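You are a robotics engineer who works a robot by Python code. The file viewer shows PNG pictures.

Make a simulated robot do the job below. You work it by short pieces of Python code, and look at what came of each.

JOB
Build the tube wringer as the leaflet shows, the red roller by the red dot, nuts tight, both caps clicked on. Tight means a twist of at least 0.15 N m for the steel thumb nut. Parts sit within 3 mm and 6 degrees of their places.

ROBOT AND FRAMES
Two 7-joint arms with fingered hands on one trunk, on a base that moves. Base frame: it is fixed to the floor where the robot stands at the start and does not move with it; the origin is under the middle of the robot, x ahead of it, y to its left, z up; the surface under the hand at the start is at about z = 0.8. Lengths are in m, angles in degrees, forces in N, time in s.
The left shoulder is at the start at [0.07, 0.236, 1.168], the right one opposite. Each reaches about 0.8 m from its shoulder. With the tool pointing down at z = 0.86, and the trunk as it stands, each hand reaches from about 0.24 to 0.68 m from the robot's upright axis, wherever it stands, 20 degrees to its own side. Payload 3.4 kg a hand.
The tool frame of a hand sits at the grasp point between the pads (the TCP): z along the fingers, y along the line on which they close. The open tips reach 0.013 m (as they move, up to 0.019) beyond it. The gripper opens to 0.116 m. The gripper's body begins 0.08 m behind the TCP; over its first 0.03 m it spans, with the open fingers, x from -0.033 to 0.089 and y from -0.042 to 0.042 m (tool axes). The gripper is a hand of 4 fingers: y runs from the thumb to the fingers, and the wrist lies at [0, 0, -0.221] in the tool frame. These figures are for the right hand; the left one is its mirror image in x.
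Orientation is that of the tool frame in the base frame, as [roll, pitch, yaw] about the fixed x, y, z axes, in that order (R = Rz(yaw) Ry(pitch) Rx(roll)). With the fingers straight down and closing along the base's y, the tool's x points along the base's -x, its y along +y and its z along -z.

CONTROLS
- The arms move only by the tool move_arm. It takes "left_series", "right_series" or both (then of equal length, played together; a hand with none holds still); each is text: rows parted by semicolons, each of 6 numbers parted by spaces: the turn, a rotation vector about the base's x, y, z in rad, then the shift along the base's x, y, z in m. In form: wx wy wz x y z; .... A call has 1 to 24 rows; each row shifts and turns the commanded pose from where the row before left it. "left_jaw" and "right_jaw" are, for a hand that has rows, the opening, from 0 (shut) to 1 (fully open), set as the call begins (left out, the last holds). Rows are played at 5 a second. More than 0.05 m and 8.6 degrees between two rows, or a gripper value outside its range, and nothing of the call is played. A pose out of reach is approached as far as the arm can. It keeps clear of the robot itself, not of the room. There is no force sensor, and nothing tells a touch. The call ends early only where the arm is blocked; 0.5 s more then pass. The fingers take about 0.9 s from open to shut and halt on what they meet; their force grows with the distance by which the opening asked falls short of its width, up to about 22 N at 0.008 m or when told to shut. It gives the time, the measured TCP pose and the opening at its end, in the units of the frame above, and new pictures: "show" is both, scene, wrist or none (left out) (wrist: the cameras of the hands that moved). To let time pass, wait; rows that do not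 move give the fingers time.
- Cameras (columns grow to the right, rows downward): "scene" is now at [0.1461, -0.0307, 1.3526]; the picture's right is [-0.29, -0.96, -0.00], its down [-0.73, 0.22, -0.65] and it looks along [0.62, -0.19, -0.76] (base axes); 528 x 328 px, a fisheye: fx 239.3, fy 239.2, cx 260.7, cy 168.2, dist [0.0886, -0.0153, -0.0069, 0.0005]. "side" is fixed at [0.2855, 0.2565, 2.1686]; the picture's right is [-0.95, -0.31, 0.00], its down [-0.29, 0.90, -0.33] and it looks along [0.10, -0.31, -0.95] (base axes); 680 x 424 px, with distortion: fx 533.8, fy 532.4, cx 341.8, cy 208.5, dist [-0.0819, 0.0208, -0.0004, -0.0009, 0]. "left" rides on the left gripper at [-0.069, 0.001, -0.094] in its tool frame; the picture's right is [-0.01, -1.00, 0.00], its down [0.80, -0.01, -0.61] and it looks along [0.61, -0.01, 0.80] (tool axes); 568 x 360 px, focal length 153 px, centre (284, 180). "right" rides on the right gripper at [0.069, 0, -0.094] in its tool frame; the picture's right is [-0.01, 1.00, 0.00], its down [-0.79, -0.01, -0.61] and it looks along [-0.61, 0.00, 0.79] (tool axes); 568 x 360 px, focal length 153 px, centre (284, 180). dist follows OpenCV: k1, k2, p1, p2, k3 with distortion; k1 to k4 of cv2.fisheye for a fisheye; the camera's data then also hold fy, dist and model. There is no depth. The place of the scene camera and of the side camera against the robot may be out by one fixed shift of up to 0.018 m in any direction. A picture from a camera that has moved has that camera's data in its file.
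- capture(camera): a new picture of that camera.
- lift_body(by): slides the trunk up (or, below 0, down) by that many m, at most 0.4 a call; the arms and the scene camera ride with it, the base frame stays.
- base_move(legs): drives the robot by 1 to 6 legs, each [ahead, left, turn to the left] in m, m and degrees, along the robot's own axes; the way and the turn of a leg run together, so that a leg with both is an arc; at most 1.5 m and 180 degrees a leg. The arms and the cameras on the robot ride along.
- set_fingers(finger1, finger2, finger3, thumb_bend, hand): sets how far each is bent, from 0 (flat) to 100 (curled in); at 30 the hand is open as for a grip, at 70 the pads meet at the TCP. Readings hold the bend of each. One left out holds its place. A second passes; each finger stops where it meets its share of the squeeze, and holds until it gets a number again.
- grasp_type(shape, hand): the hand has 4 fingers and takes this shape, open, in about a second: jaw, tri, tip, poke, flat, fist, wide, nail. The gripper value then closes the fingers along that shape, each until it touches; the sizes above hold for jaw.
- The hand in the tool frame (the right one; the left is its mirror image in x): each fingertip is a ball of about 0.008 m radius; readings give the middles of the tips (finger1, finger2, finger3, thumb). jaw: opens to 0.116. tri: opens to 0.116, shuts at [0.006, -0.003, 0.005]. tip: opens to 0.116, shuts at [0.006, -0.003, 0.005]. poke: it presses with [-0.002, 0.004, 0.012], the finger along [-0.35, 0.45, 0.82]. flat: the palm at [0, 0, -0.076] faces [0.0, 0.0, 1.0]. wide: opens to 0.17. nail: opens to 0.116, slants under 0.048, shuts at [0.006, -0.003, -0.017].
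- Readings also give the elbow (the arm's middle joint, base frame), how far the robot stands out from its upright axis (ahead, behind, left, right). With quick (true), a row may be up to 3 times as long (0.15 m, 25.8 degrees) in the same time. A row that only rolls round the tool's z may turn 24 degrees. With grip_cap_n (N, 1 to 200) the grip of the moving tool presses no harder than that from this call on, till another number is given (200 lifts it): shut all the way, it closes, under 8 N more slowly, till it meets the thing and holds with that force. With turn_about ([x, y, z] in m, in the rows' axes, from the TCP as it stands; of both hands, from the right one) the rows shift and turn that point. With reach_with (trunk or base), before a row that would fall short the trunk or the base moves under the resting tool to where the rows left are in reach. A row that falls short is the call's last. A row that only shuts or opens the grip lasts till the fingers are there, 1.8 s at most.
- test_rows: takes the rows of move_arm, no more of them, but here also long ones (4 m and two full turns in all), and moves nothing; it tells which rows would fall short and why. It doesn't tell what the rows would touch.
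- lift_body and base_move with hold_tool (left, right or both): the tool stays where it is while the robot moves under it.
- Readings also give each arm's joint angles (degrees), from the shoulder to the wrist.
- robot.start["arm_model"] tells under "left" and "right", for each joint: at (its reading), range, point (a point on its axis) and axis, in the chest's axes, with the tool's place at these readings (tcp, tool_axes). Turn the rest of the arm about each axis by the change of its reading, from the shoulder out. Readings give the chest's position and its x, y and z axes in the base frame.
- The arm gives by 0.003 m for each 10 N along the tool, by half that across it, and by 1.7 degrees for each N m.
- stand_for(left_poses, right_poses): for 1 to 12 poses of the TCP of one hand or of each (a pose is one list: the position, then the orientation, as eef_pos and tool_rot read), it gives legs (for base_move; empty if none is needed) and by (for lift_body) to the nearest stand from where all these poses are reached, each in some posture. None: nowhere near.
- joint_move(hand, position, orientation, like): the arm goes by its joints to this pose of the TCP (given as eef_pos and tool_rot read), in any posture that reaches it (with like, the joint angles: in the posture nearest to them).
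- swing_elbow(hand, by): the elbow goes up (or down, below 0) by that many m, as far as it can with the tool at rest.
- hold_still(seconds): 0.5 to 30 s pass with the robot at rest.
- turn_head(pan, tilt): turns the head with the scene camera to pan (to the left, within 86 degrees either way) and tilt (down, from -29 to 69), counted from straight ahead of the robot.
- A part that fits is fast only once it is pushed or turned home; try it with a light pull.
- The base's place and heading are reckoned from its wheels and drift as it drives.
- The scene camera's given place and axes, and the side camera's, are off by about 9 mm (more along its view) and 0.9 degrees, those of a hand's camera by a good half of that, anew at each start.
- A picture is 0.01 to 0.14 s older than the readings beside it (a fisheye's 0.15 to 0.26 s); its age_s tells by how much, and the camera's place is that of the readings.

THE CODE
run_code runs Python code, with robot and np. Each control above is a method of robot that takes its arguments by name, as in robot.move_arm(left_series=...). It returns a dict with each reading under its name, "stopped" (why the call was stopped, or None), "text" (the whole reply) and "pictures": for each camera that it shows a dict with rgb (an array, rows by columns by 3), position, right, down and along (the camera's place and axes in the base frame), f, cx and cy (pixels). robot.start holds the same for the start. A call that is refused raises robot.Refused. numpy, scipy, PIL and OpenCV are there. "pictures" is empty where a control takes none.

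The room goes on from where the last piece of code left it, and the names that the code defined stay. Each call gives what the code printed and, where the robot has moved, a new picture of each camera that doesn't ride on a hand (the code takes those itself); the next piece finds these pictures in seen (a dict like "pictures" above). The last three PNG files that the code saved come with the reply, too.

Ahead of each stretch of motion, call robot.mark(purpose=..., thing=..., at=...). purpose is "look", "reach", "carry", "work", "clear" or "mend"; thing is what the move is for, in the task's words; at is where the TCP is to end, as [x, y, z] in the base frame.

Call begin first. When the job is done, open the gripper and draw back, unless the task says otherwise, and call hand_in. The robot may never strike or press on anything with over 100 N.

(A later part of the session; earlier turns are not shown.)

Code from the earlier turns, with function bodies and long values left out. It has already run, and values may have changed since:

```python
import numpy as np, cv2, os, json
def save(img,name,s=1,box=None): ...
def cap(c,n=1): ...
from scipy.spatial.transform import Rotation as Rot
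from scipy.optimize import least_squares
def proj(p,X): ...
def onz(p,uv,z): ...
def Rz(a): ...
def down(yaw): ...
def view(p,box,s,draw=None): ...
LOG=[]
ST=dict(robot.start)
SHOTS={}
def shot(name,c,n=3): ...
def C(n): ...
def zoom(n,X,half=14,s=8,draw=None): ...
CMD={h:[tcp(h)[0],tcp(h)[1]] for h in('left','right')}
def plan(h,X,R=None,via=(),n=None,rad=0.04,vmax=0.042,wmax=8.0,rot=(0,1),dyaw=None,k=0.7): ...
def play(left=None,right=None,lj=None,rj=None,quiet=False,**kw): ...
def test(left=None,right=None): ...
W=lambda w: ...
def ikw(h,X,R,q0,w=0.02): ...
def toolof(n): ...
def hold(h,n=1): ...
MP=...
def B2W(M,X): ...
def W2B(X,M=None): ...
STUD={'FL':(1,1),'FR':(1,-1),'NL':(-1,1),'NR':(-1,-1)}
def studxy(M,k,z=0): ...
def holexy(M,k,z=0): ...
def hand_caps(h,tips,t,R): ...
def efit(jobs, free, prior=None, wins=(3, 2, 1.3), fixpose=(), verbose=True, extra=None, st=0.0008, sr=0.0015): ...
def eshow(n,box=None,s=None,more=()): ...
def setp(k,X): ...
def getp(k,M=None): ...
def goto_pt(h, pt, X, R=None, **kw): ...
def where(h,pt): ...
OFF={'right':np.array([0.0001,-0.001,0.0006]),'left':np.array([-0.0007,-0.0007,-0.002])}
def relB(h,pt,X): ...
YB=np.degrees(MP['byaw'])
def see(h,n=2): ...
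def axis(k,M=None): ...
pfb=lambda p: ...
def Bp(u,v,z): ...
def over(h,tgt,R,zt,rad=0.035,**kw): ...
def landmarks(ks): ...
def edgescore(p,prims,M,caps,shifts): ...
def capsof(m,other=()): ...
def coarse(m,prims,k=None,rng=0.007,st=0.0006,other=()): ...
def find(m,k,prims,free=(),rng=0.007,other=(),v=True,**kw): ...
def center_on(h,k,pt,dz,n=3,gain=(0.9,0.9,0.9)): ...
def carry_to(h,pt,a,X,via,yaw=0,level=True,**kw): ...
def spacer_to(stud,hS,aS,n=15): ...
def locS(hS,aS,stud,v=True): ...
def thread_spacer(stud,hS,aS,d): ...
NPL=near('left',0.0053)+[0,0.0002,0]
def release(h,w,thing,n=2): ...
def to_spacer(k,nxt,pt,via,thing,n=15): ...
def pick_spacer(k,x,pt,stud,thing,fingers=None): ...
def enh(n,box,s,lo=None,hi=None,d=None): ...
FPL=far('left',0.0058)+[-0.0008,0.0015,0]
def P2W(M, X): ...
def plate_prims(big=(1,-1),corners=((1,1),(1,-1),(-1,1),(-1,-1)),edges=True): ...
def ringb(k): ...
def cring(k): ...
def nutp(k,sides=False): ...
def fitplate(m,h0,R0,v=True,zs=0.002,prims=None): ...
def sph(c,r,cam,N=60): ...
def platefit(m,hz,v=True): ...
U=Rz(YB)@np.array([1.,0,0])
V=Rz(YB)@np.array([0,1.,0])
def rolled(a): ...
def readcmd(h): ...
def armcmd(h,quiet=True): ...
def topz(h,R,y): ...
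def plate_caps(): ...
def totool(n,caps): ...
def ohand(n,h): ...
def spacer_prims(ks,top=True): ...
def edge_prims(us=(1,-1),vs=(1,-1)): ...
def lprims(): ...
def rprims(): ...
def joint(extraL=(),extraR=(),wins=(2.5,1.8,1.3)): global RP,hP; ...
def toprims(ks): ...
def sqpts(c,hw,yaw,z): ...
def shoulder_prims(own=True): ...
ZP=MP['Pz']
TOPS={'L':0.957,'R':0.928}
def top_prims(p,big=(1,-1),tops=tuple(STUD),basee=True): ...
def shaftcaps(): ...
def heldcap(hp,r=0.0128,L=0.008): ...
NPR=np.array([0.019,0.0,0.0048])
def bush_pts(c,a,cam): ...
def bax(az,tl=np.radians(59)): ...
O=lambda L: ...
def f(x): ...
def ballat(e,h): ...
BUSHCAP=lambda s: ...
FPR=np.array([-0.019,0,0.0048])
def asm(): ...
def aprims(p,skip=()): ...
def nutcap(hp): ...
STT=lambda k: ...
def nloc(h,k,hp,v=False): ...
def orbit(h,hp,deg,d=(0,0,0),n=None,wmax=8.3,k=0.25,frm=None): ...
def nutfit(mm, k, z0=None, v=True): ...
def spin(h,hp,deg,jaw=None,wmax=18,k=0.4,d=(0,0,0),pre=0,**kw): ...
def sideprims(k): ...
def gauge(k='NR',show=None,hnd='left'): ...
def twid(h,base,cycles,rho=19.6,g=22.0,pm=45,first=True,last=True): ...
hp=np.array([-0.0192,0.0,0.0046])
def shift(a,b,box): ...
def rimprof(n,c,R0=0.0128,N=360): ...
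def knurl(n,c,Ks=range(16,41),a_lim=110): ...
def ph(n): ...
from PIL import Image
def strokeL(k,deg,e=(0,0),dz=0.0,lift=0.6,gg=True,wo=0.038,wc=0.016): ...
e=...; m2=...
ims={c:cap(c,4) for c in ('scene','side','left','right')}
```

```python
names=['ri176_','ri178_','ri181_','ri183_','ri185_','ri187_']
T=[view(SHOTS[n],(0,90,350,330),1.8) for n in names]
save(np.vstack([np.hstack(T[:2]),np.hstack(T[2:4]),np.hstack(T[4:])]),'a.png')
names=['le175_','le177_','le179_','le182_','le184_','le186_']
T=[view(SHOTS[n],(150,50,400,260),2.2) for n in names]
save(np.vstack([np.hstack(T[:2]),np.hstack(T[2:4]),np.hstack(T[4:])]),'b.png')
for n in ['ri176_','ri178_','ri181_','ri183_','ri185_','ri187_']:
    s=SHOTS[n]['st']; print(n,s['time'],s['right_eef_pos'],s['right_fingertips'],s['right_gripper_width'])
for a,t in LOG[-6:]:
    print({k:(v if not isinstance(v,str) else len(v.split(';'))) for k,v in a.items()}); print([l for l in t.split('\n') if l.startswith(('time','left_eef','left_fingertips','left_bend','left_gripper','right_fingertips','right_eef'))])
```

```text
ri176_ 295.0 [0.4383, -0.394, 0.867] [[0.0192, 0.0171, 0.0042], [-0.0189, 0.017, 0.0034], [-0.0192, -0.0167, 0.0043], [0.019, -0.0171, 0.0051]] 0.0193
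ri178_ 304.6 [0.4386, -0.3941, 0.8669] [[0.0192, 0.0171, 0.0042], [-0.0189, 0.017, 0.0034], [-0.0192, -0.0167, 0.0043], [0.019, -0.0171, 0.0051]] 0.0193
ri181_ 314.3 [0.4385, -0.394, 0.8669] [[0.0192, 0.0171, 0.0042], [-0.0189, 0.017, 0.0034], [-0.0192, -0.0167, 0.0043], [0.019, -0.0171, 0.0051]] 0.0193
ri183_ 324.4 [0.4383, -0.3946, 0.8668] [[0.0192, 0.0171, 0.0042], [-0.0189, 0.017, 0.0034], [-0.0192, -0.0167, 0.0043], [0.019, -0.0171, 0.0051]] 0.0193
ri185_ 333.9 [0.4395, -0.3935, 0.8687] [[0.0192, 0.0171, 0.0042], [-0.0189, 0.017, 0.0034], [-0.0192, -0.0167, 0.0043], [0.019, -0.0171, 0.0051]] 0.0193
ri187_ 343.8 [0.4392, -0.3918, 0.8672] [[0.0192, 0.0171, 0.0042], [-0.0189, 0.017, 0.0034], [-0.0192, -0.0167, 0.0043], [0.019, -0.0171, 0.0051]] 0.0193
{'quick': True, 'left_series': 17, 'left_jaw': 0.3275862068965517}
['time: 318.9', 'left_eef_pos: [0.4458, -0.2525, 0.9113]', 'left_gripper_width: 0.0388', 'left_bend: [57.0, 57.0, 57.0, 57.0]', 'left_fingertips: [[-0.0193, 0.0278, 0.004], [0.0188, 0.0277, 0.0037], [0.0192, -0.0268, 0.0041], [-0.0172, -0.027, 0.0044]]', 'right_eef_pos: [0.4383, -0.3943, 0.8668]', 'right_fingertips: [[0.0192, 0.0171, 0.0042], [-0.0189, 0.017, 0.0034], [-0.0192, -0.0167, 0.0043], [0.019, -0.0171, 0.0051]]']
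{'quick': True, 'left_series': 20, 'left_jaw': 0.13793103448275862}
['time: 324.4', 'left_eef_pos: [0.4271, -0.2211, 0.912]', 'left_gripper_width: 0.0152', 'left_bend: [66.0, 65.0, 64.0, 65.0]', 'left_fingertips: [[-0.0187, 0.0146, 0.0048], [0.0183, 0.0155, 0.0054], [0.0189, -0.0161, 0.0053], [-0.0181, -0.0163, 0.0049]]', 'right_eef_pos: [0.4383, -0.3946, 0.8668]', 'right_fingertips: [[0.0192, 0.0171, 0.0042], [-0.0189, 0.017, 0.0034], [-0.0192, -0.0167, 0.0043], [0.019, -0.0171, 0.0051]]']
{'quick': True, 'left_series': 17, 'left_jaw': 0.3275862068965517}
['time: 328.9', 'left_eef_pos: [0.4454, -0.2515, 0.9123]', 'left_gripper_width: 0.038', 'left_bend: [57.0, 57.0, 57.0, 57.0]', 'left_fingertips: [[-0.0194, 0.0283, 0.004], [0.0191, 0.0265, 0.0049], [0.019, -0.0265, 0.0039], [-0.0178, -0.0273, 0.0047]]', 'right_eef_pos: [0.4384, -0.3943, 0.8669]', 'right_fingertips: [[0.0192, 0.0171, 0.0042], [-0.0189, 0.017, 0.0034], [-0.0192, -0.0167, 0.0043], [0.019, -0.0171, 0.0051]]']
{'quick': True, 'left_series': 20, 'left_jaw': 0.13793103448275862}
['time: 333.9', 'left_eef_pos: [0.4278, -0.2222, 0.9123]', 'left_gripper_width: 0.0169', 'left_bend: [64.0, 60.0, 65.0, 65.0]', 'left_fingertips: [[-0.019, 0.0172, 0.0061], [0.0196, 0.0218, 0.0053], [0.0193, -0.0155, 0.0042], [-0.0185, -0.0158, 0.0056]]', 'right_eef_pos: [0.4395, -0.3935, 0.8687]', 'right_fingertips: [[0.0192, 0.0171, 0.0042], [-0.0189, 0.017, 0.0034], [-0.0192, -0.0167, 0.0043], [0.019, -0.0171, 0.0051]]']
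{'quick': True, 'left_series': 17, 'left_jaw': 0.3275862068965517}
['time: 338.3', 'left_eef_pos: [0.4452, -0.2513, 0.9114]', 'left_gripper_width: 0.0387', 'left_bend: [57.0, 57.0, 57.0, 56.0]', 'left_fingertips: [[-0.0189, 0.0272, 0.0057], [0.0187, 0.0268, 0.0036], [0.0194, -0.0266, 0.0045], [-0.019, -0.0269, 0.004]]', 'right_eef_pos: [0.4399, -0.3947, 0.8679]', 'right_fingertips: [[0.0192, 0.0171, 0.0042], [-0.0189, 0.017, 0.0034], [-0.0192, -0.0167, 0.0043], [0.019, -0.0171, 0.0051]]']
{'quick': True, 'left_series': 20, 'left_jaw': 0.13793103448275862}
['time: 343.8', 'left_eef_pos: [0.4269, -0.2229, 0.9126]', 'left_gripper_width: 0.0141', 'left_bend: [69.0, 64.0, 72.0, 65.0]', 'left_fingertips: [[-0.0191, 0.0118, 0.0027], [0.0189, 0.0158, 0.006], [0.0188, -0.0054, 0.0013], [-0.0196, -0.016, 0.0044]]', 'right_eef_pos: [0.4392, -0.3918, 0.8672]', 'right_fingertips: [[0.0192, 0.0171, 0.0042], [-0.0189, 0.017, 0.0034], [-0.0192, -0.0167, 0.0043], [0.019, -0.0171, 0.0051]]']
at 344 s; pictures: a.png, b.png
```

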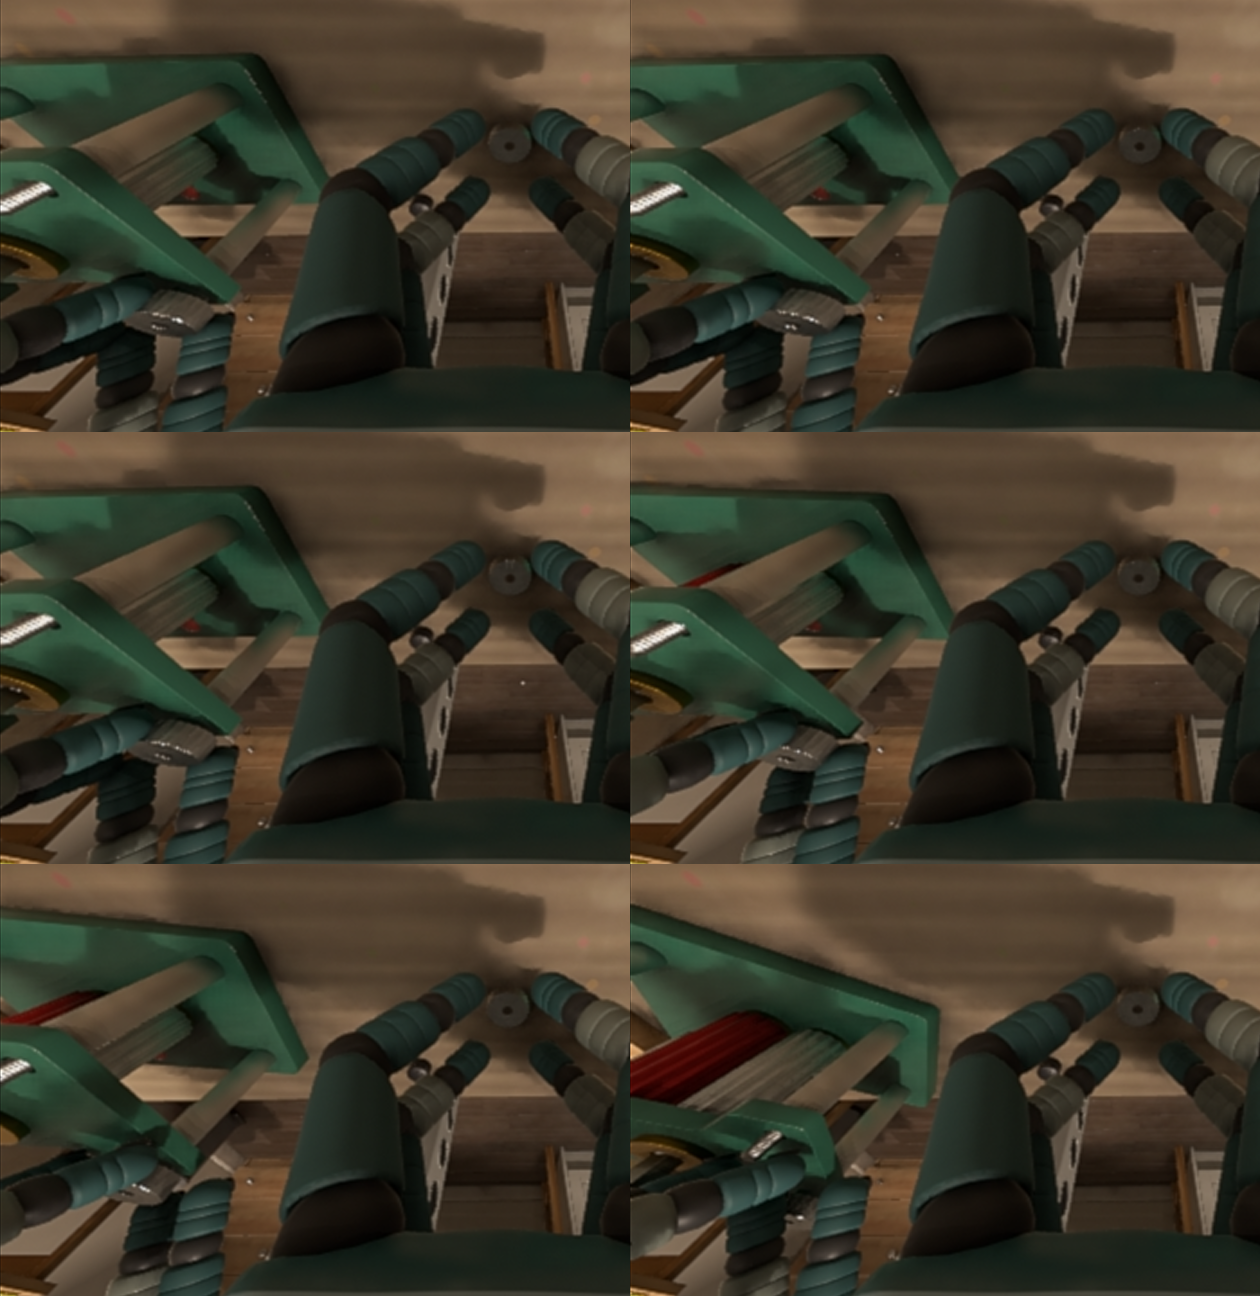

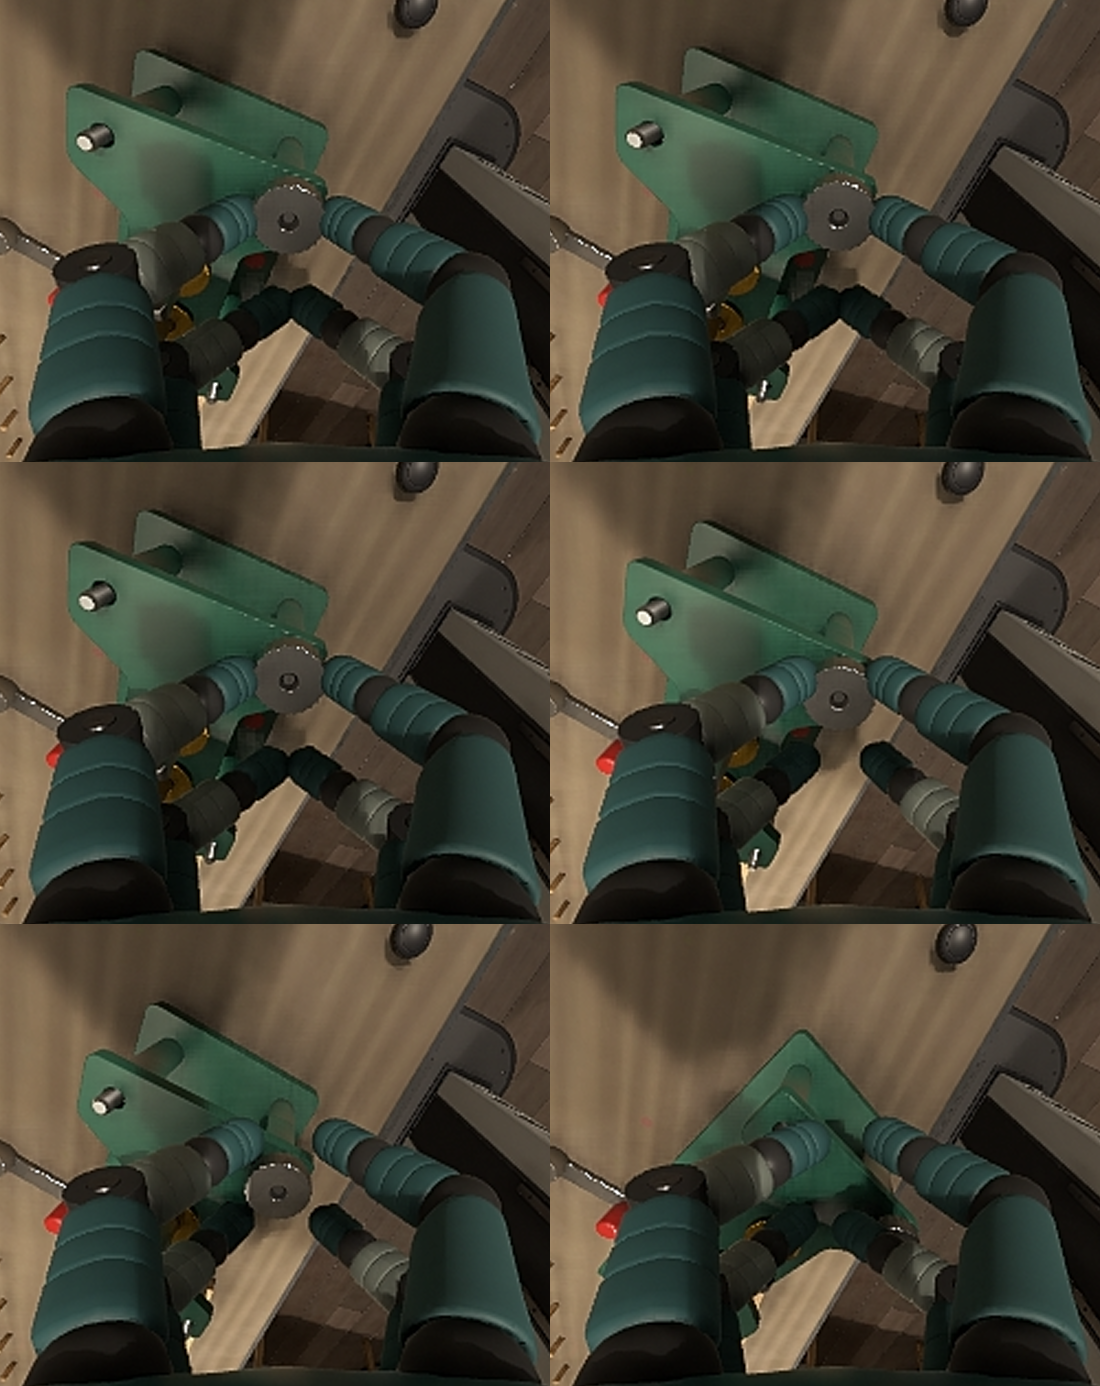

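```python
shot('scM1','scene',4); shot('siM1','side',4)
def px(box,s,q): return (np.array(q)+.5)/s-.5+np.array(box[:2])
obs=[('scM1',STT('FL'),px((170,190),7,(280,232))),('scM1',STT('NL'),px((170,190),7,(214,436))),('scM1',np.r_[holexy(MP,'L')[:2],TOPS['L']],px((170,190),7,(370,283))),('scM1',np.r_[holexy(MP,'R')[:2],TOPS['R']],px((170,190),7,(493,348))),('scM1',B2W(MP,[MP['dota'],MP['hs'],0]),px((170,190),7,(395,560))),
('siM1',STT('NL'),px((270,140),8,(366,632))),('siM1',np.r_[holexy(MP,'L')[:2],TOPS['L']],px((270,140),8,(428,418))),('siM1',np.r_[holexy(MP,'R')[:2],TOPS['R']],px((270,140),8,(520,404))),('siM1',B2W(MP,[MP['dota'],MP['hs'],0]),px((270,140),8,(496,653)))]
c0=np.array([MP['bx'],MP['by'],0.8088])
def Tm(x,X): return (np.atleast_2d(X)-c0)@(Rot.from_rotvec([x[3],x[4],0]).as_matrix()@Rz(np.degrees(x[5]))).T+c0+x[:3]
for free in ([0,1,5],[0,1,2,3,4,5]):
    def f(y):
        x=np.zeros(6); x[free]=y
        return np.concatenate([proj(C(n),Tm(x,X))[0]-q for n,X,q in obs])
    r=least_squares(f,np.zeros(len(free)),x_scale=0.01); x=np.zeros(6); x[free]=r.x
    print((x[:3]*1000).round(1),np.degrees(x[3:]).round(1),np.round(r.fun,1))
```

```text
[-13.3  19.9   0. ] [  0.    0.  -26.7] [ 0.2 -0.3  0.3  0.1 -0.3  0.2  0.2  0.2  0.6  0.1 -0.1 -0.1 -0.5  0.4 -0.5  0.3  0.1  0.2]
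[-13.1  21.2   2.1] [  0.6  -0.5 -26.4] [-0.1 -0.5  0.1  0.1 -0.1  0.1  0.3  0.1  0.1  0.1  0.2 -0.2 -0.1  0.1 -0.2  0.1  0.   0.3]
at 344 s; pictures: none, as the robot has not moved
```

```python
B0=np.array([MP['bx'],MP['by'],MP['byaw']]); pb_=W2B(getp('P')); MP['pu'],MP['pv']=float(pb_[0]),float(pb_[1]); print(pb_,axis('P'))
def P2W(M,X):
    X=np.asarray(X,float); Y=np.stack([X[...,1]+M['pu'],-X[...,0]+M['pv'],X[...,2]+M['Pz']-M['bz']],-1)
    return B2W(M,Y)
def sync():
    global YB,U,V
    YB=np.degrees(MP['byaw']); U=Rz(YB)@[1,0,0]; V=Rz(YB)@[0,1,0]
    p=P2W(MP,[0,0,0]); MP['Px'],MP['Py'],MP['Pyaw']=float(p[0]),float(p[1]),MP['byaw']-np.pi/2
    print('frame: shift',((np.array([MP['bx'],MP['by']])-B0[:2])*1000).round(1),'turn %.1f'%np.degrees(MP['byaw']-B0[2]))
YB0=YB
MP['bx']+=-0.0133; MP['by']+=0.0199; MP['byaw']+=np.radians(-26.7); sync()
m2=see('left',4); m=see('right',4)
def asmfit(shots,held={},wins=(4,2.5,1.5,1.3),skip=(),v=True,st=0.001):
    jobs={}
    for n in shots:
        h=SHOTS[n]['cam']; o='left' if h=='right' else 'right'
        jobs[n]=(aprims(C(n),skip=skip),held.get(h,()),asm()+ohand(n,o))
    efit(jobs,['bx','by','byaw'],prior=dict(byaw=0.05),wins=wins,verbose=v,st=st); sync()
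asmfit([m2,m])
save(eshow(m2),'a.png'); save(eshow(m),'b.png')
T=[view(SHOTS[n],(55,235,145,295),7) for n in ['ri174_','ri178_','ri181_','ri183_']]
save(np.vstack([np.hstack(T[:2]),np.hstack(T[2:4])]),'c.png')
t,R=toolof(m2); print([(W2B(t+R@np.array(f))*1000).round(1) for f in ST['left_fingertips']])
```

```text
[0.0002 0.0003 0.0733] [0. 0. 1.]
frame: shift [-13.3  19.9] turn -26.7
bx=463.17(0.75) by=-173.36(0.75) byaw=-41.15(0.17)
le189_ pert [0.7  1.25 1.07] [-0.02  0.   -0.01] sd [0.74 0.75 0.48] pa:8/1.01 pb:16/0.57 pw:8/0.07 eu1:40/0.21 ev-1:19/0.20
ri190_ pert [-0.7  -1.17 -0.76] [-0.02 -0.04  0.03] sd [0.74 0.75 0.36] pw:5/0.75 pa:7/0.26 pb:7/0.15 psh:14/0.13 topFR:2/0.73 eu1:54/0.09 eu-1:30/0.59 ev1:15/0.21 ev-1:12/0.03
frame: shift [-13.3  17.8] turn -26.8
[array([ 28.2, -63.4,  87.2]), array([  2.4, -35.2,  83.7]), array([-11.6, -51.1,  88.4]), array([ 10.1, -84.5,  85.5])]
at 344 s; pictures: a.png, b.png, c.png
```

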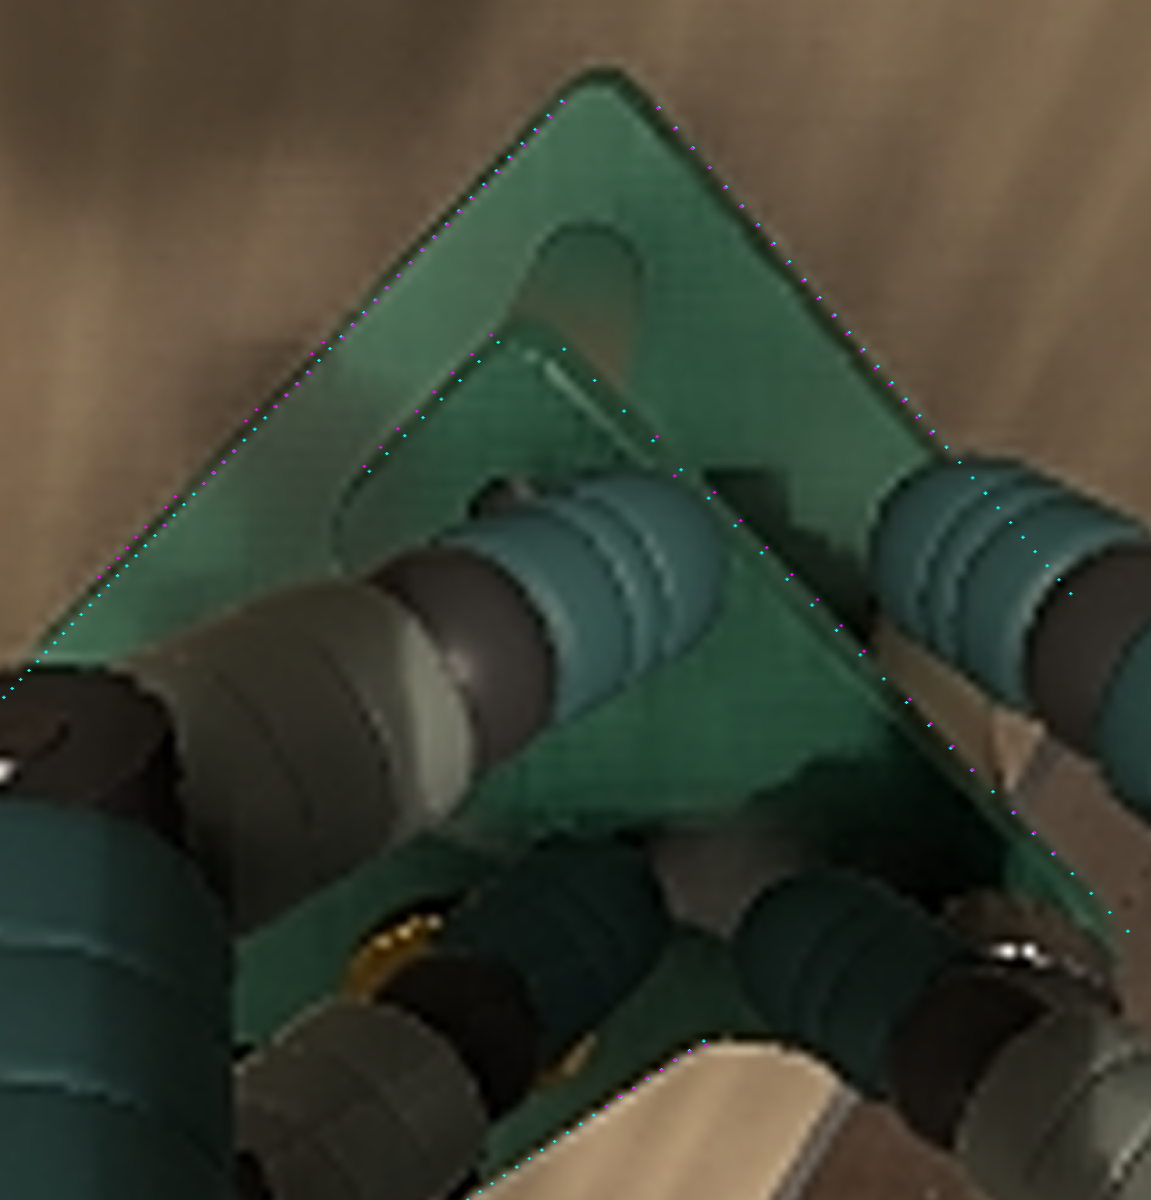

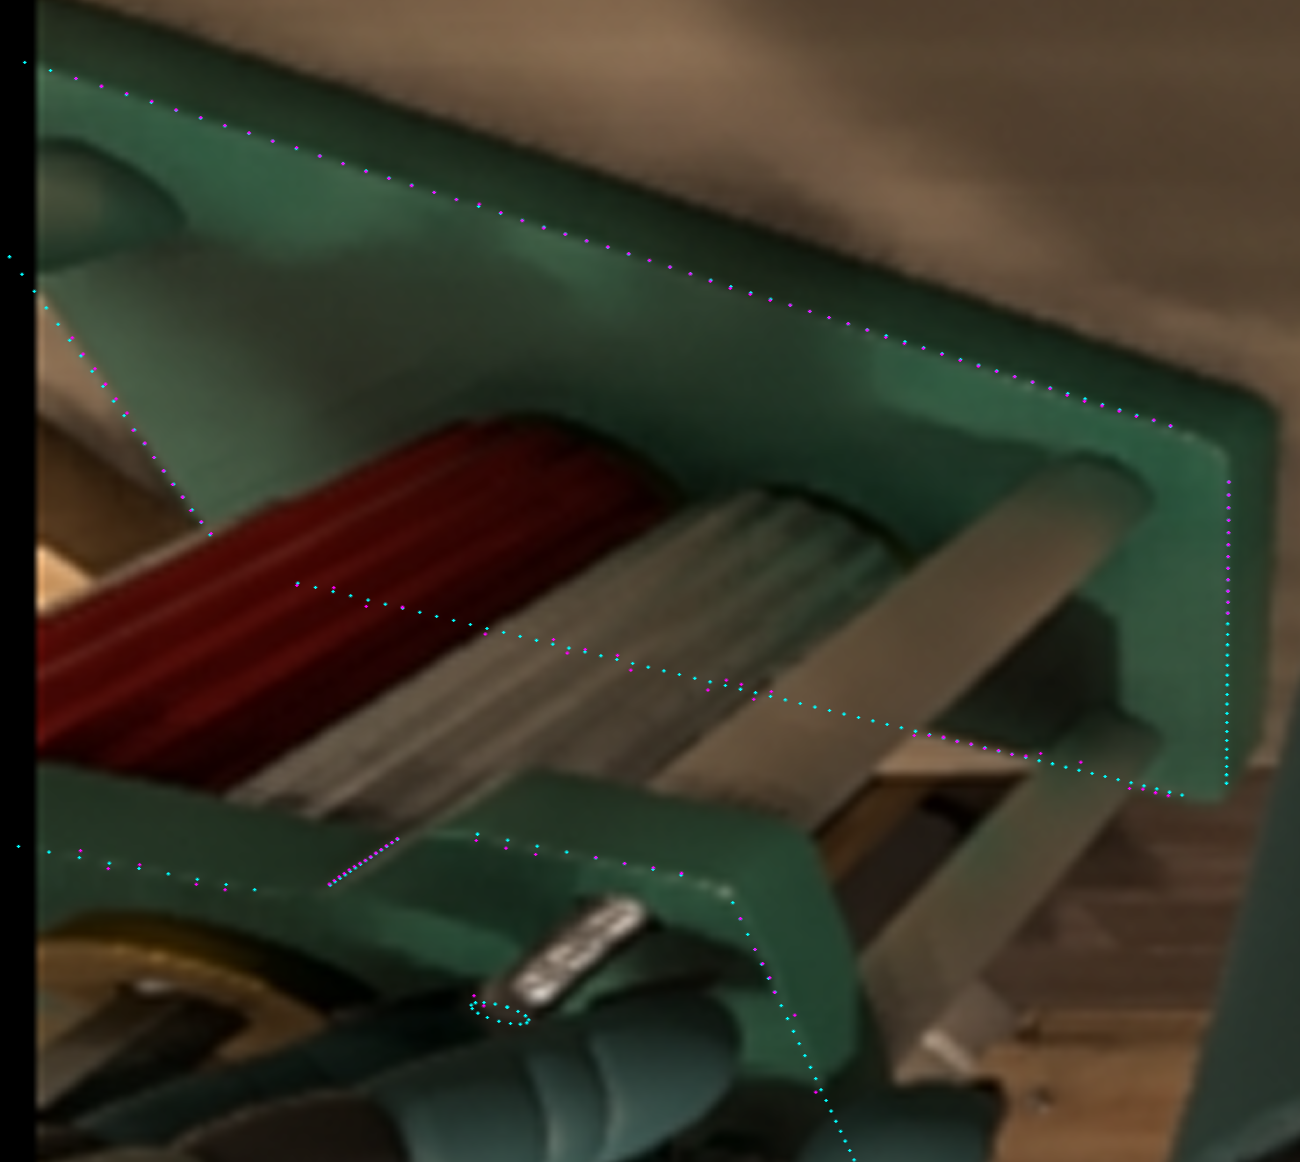

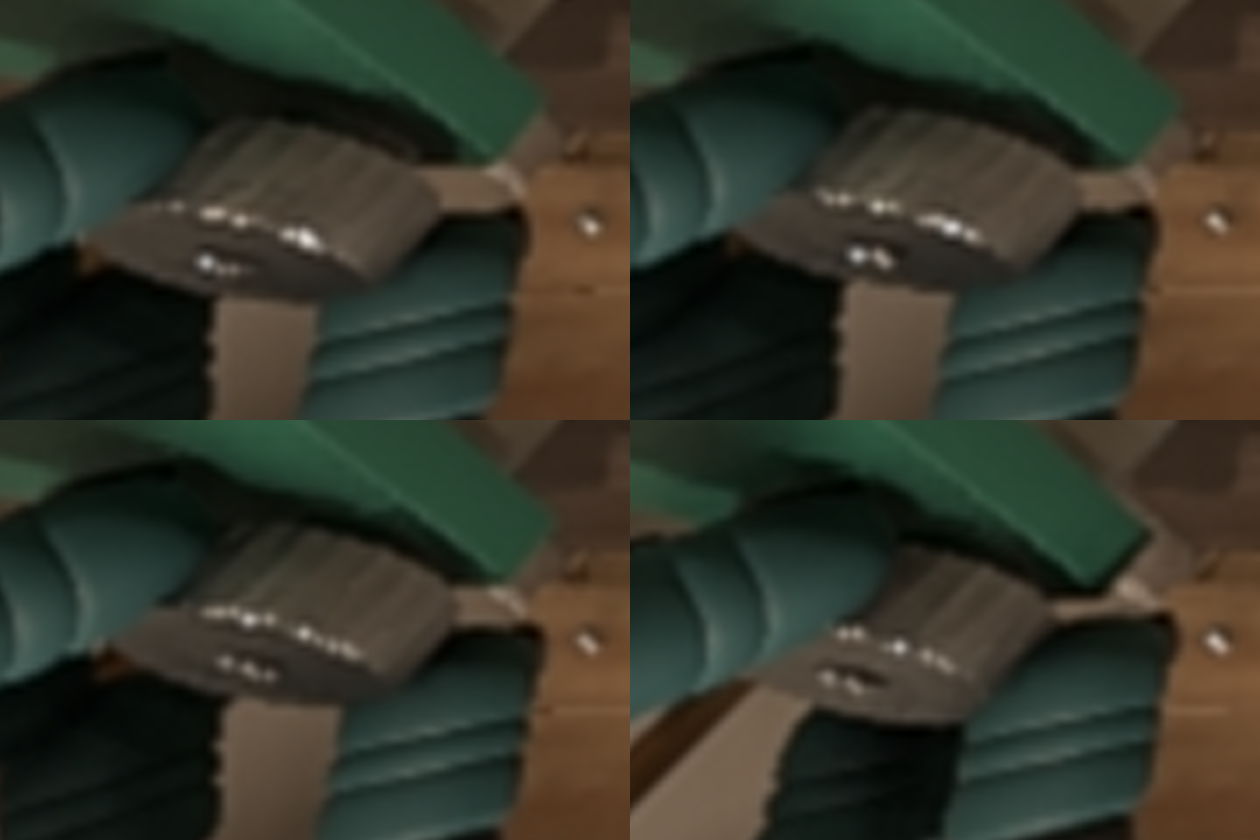

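```python
X=onz(C(m),np.array([[564/2,(1062-720)/2]]),0.8187); print(X); setp('NA',X); MP['NAtx']=MP['NAty']=0
x=find(m,'NA',nutp('NA'),free=['NAz'],prior=dict(NAz=0.001)); save(eshow(m),'a.png'); print(getp('NA'),(W2B(getp('NA'))*1000).round(1))
def tilted(t): return Rot.from_rotvec(U*np.radians(t)).as_matrix()@down(YB-90)
print(NPL,NPR,FPL,FPR)
def holdpose(h,t=55,v=0.056,dz=0):
    s=1 if h=='left' else -1; R=tilted(-s*t); pt=NPL if h=='left' else NPR
    return Bp(0,s*v,ZP-0.004+dz)-R@pt,R
Xh,Rh=holdpose('left'); pre=Xh-Rh[:,2]*0.035
c=CMD['left'][0]
pl=plan('left',pre,Rh,via=[c+[0,0,0.075],Bp(0,0.10,0.985)],rot=(0.2,0.95),rad=0.03)
print(len(pl)); test(left=pl)
q=ikw('left',Xh,Rh,ST['left_joint angles']); print(q)
# nearest approach of the left fingers to the frame on this path
def framecaps():
    o=asm()
    for k in STUD: o.append((studxy(MP,k,0),STT(k),0.003,0.003)); o.append((studxy(MP,k,0),studxy(MP,k,0.06),0.007,0.007))
    return o
def capdist(A,B):
    best=9
    for a0,a1,r0,r1 in A:
        s=np.linspace(0,1,9)[:,None]; P=np.array(a0)*(1-s)+np.array(a1)*s; rp=r0*(1-s[:,0])+r1*s[:,0]
        for b0,b1,q0,q1 in B:
            Q=np.array(b0)*(1-s)+np.array(b1)*s; rq=q0*(1-s[:,0])+q1*s[:,0]
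            best=min(best,(np.linalg.norm(P[:,None]-Q[None],axis=2)-rp[:,None]-rq[None]).min())
    return best
def tipsof(h,w):
    s=-1 if h=='left' else 1; y=w/2+0.008
    return [[s*0.019,y,0.005],[-s*0.019,y,0.005],[-s*0.019,-y,0.005],[s*0.019,-y,0.005]]
for w in(0.016,0.108): print([round(capdist(hand_caps('left',tipsof('left',w),p,R),framecaps())*1000) for p,R in pl])
```

```text
[ 0.418  -0.3878  0.8187]
NAx=418.88(0.59) NAy=-387.64(0.23) NAz=818.61(0.87)
ri190_  NA_onr:34/0.15 NA_onb:16/0.08
NA coarse [0.8 0.2] in tool [-20.3   -1.82  49.34]
[ 0.4189 -0.3876  0.8186] [ 107.7 -190.5   -5.7]
[-0.019   0.0002  0.0053] [0.019  0.     0.0048] [0.0182 0.0015 0.0058] [-0.019   0.      0.0048]
17
every row is in reach
left fingertips at the last pose, as now bent (base frame): [[0.528, -0.117, 0.914], [0.546, -0.106, 0.882], [0.531, -0.088, 0.884], [0.507, -0.1, 0.913]]
(array([  54.3733,   45.39  ,  -74.2963,  101.3267,  -62.1685,   65.416 , -168.8569]), np.float64(0.025998018764193383))
[-3, 4, 11, 24, 34, 21, 10, 16, 24, 31, 46, 54, 47, 37, 28, 23, 21]
[16, 17, 18, 21, 26, 30, 38, 52, 52, 51, 61, 59, 49, 41, 34, 31, 29]
at 344 s; pictures: scene, side, a.png
```

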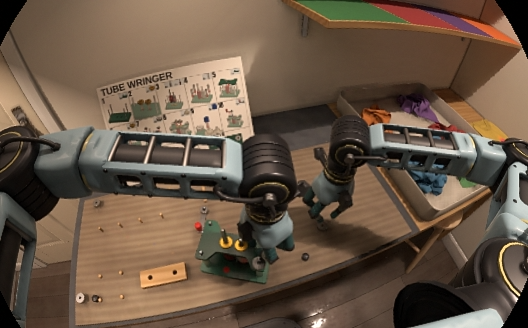

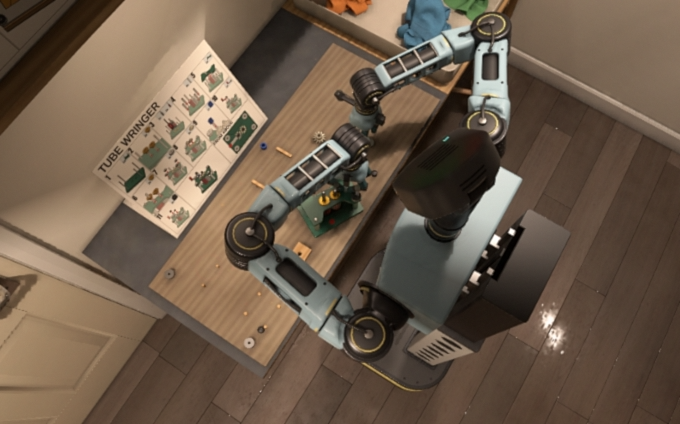

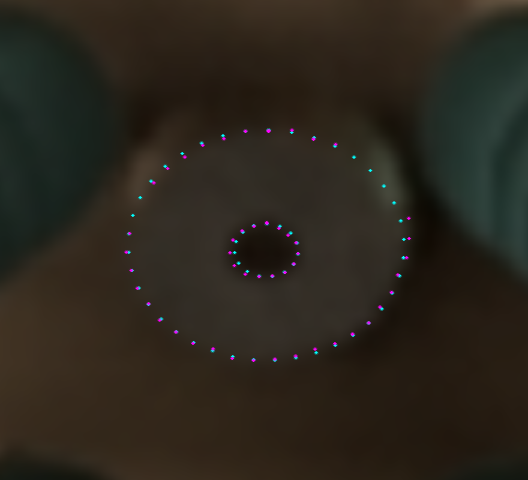

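```python
robot.mark(purpose='mend',thing='frame of the wringer (to hold it and turn it back) and the fallen thumb nut',at=Xh.tolist())
c=CMD['left'][0]
play(left=plan('left',c+[0,0,0.035],n=4,k=0.3),quiet=True)
c=CMD['left'][0]
pl=plan('left',pre,Rh,via=[c+[0,0,0.04],Bp(0,0.10,0.985)],rot=(0.08,0.9),rad=0.03)
Rr=CMD['right'][1]; Xr=goto_pt('right',FPR*[1,1,0],getp('NA')); Xr[2]=0.8285
pr=plan('right',Xr,n=len(pl))
play(left=pl,right=pr,lj=W(0.108),rj=W(0.038),grip_cap_n=200)
m2=see('left',4); m=see('right',4)
efit({m2:(aprims(C(m2)),(),asm())},[],wins=(4,2.5,1.5,1.3),st=0.002); OFF['left']=toolof(m2)[0]-CMD['left'][0]
save(eshow(m2),'a.png'); save(C(m2)['rgb'],'b.png',2)
x=find(m,'NA',nutp('NA'),free=['NAz'],prior=dict(NAz=0.001)); save(zoom(m,getp('NA'),40,10),'c.png')
print(relB('left',NPL,Bp(0,0.056,ZP-0.004)))
```

```text
["left joints allow a turn about the tool's z of: [110.0, -240.0]"]
["left joints allow a turn about the tool's z of: [0.0, -360.0]", "right joints allow a turn about the tool's z of: [200.0, -140.0]"]
left t=348.7 [ 0.5284 -0.097   0.8998] yaw -131.2 err mm [-0.4  1.  -1.4] deg [ 0.   0.2 -0.3] w 0.1068 q [61, 50, -79, 101, -55, 67, -173] chest z 1.1705
right t=348.7 [ 0.4397 -0.3901  0.8289] yaw 165.4 err mm [0.6 1.4 0.4] deg [-0.2  0.1 -0.2] w 0.0383 q [70, 72, -92, 127, -109, 77, -31] chest z 1.1705

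le191_ pert [ 1.45 -0.96  1.48] [0.   0.09 0.08] sd [0.22 0.2  0.26] pw:50/0.18 pa:24/0.17 pb:36/0.09 psh:56/0.14 topFL:16/0.08 topFR:12/0.61 topNL:16/0.08 eu1:31/0.36 eu-1:31/0.18 ev1:28/0.35
NAx=421.22(0.58) NAy=-386.83(0.19) NAz=818.91(0.62)
ri192_  NA_onr:36/0.09 NA_onb:16/0.05
NA coarse [2.  0.8] in tool [-18.16   0.52  10.06]
[ 1.2171 27.8316 20.4017]
at 349 s; pictures: scene, side, a.png, b.png, c.png
```

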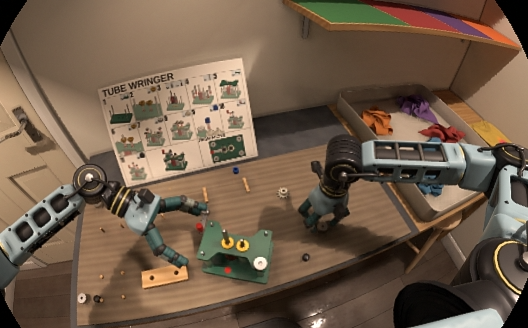

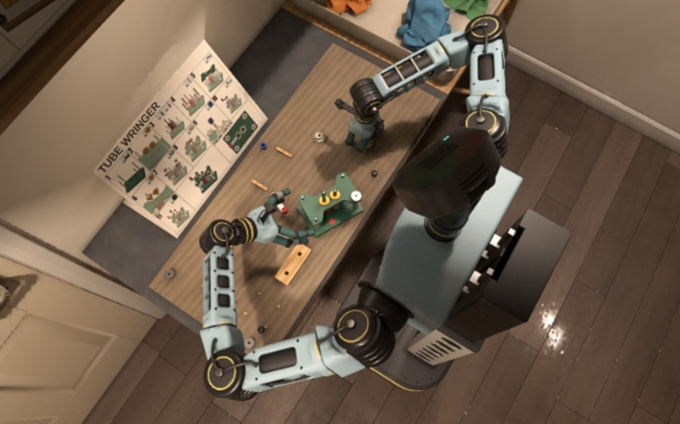

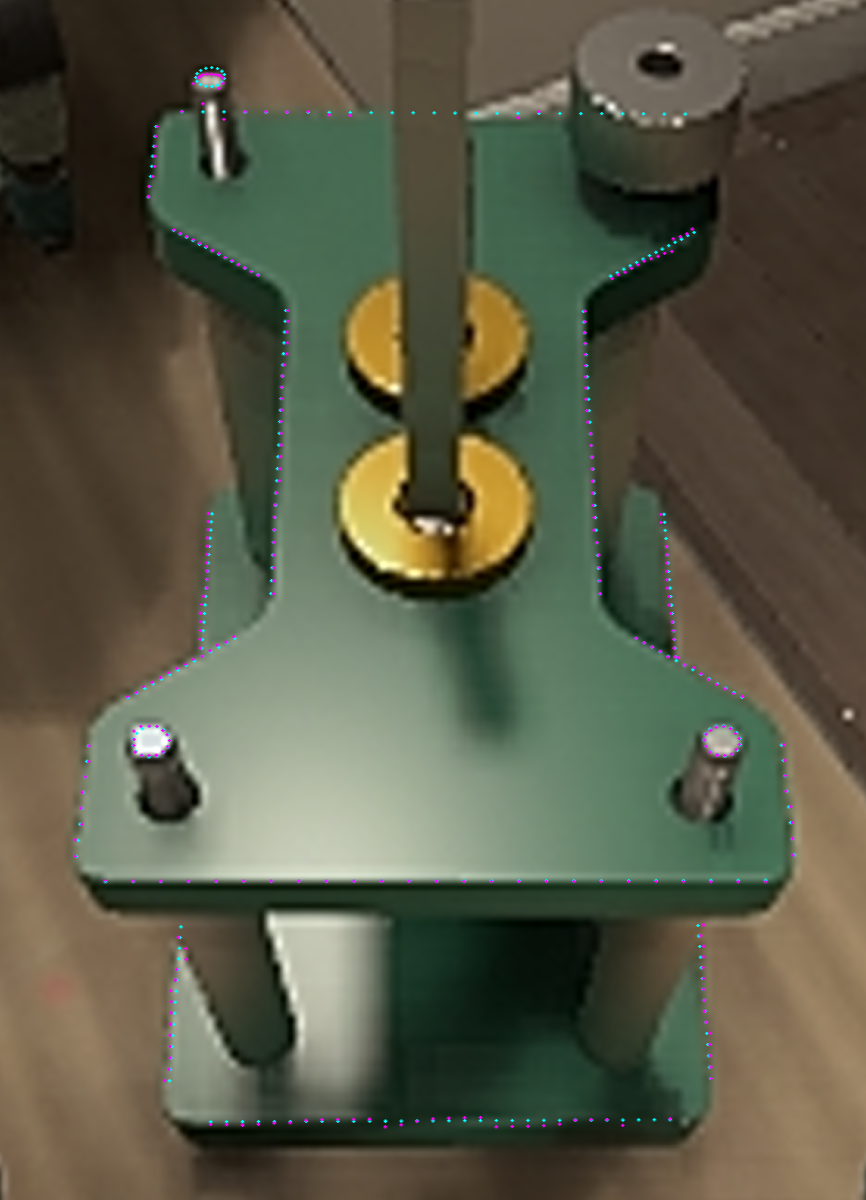

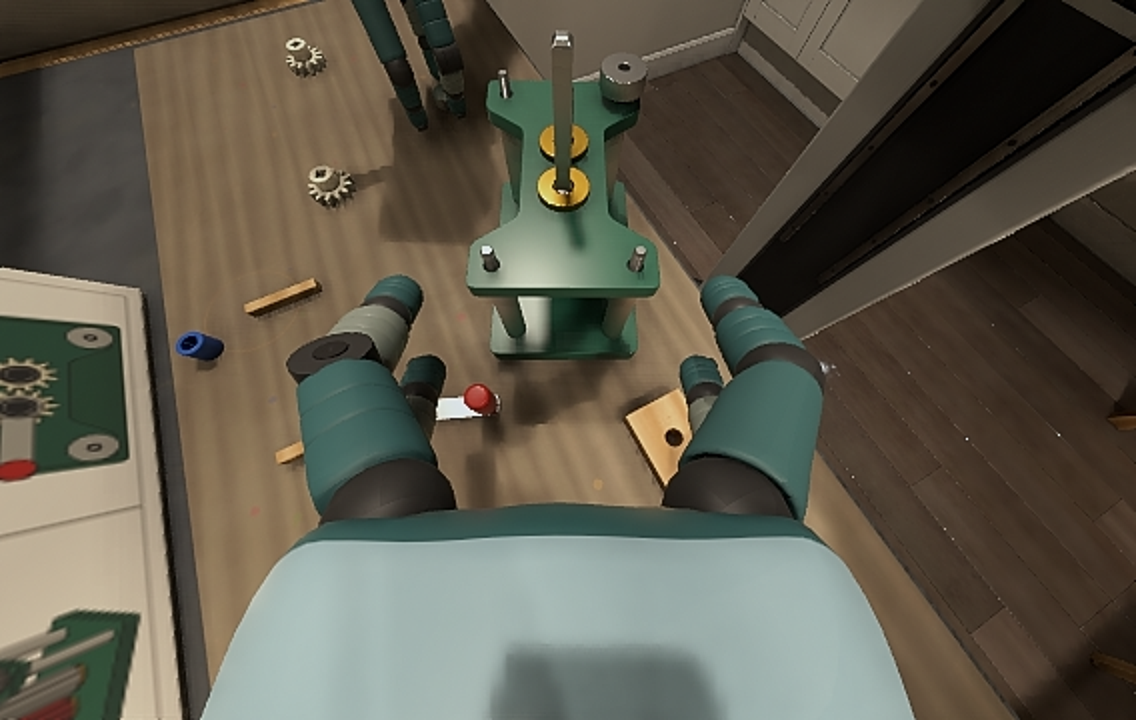

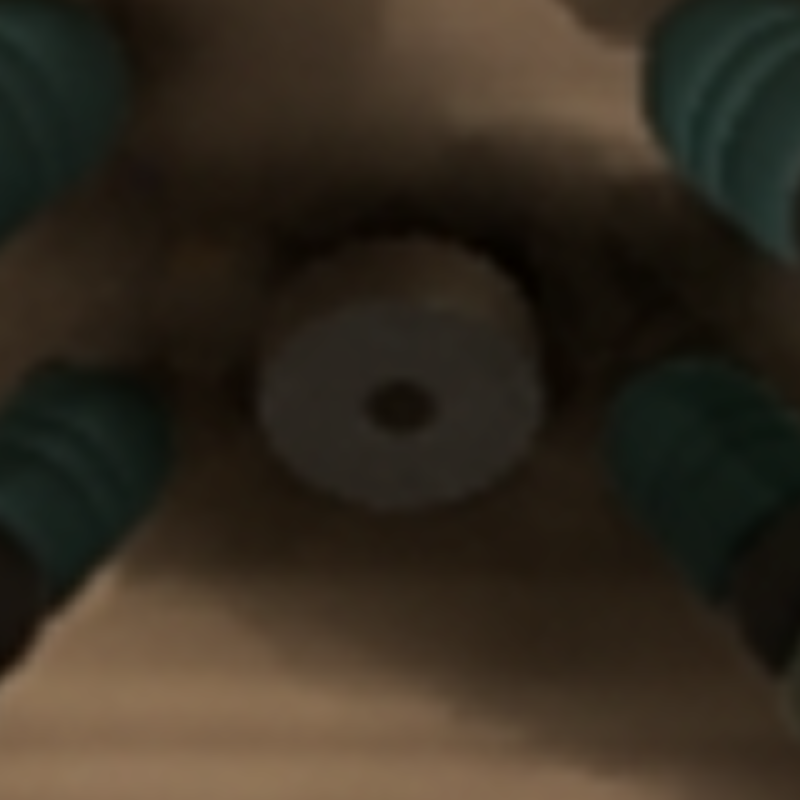

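```python
Xl=goto_pt('left',NPL,Bp(0,0.057,ZP-0.0042))
Xr=goto_pt('right',FPR*[1,1,0],getp('NA')); Xr[2]=0.8228
pl=plan('left',Xl,n=5,k=0.5); pr=plan('right',Xr,n=5,k=0.5); test(left=pl,right=pr)
play(left=pl,right=pr)
m2=see('left',4); m=see('right',4)
efit({m2:(aprims(C(m2)),(),asm())},[],wins=(4,2.5,1.5,1.3),st=0.002); OFF['left']=toolof(m2)[0]-CMD['left'][0]
save(C(m2)['rgb'],'b.png',2)
x=find(m,'NA',nutp('NA'),free=['NAz'],prior=dict(NAz=0.001)); save(zoom(m,getp('NA'),40,10),'c.png')
print(relB('left',NPL,Bp(0,0.057,ZP-0.004)),ST['right_fingertips'])
```

```text
every row is in reach
left fingertips at the last pose, as now bent (base frame): [[0.547, -0.171, 0.893], [0.561, -0.155, 0.861], [0.468, -0.073, 0.862], [0.454, -0.089, 0.893]]
right fingertips at the last pose, as now bent (base frame): [[0.452, -0.423, 0.819], [0.415, -0.414, 0.82], [0.429, -0.362, 0.819], [0.465, -0.371, 0.819]]
["left joints allow a turn about the tool's z of: [0.0, -360.0]", "right joints allow a turn about the tool's z of: [200.0, -140.0]"]
left t=350.2 [ 0.5118 -0.119   0.8799] yaw -131.1 err mm [ 1.6 -1.6 -0.7] deg [ 0.1  0.2 -0.3] w 0.1068 q [59, 47, -80, 101, -58, 63, -171] chest z 1.1705
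right t=350.2 [ 0.4412 -0.3911  0.8234] yaw 165.4 err mm [1.5 1.2 0.6] deg [-0.2  0.1 -0.2] w 0.0383 q [69, 71, -93, 126, -109, 76, -32] chest z 1.1705

le193_ pert [ 0.76 -2.58  0.84] [-0.03  0.12  0.22] sd [0.17 0.15 0.17] pw:50/0.17 pa:24/0.18 pb:35/0.24 psh:56/0.19 topFL:16/0.35 topFR:16/0.60 topNL:16/0.19 eu1:28/0.23 eu-1:28/0.19 ev1:29/0.09
NAx=421.12(0.52) NAy=-387.09(0.17) NAz=819.44(0.54)
ri194_  NA_onr:38/0.07 NA_onb:16/0.07
NA coarse [-0.4 -0.4] in tool [-19.98   0.12   3.57]
[ 1.6613 -0.9853 -0.5008] [[0.0187, 0.0272, 0.005], [-0.0193, 0.0272, 0.004], [-0.0195, -0.0267, 0.005], [0.0191, -0.0276, 0.005]]
at 350 s; pictures: scene, side, b.png, c.png
```

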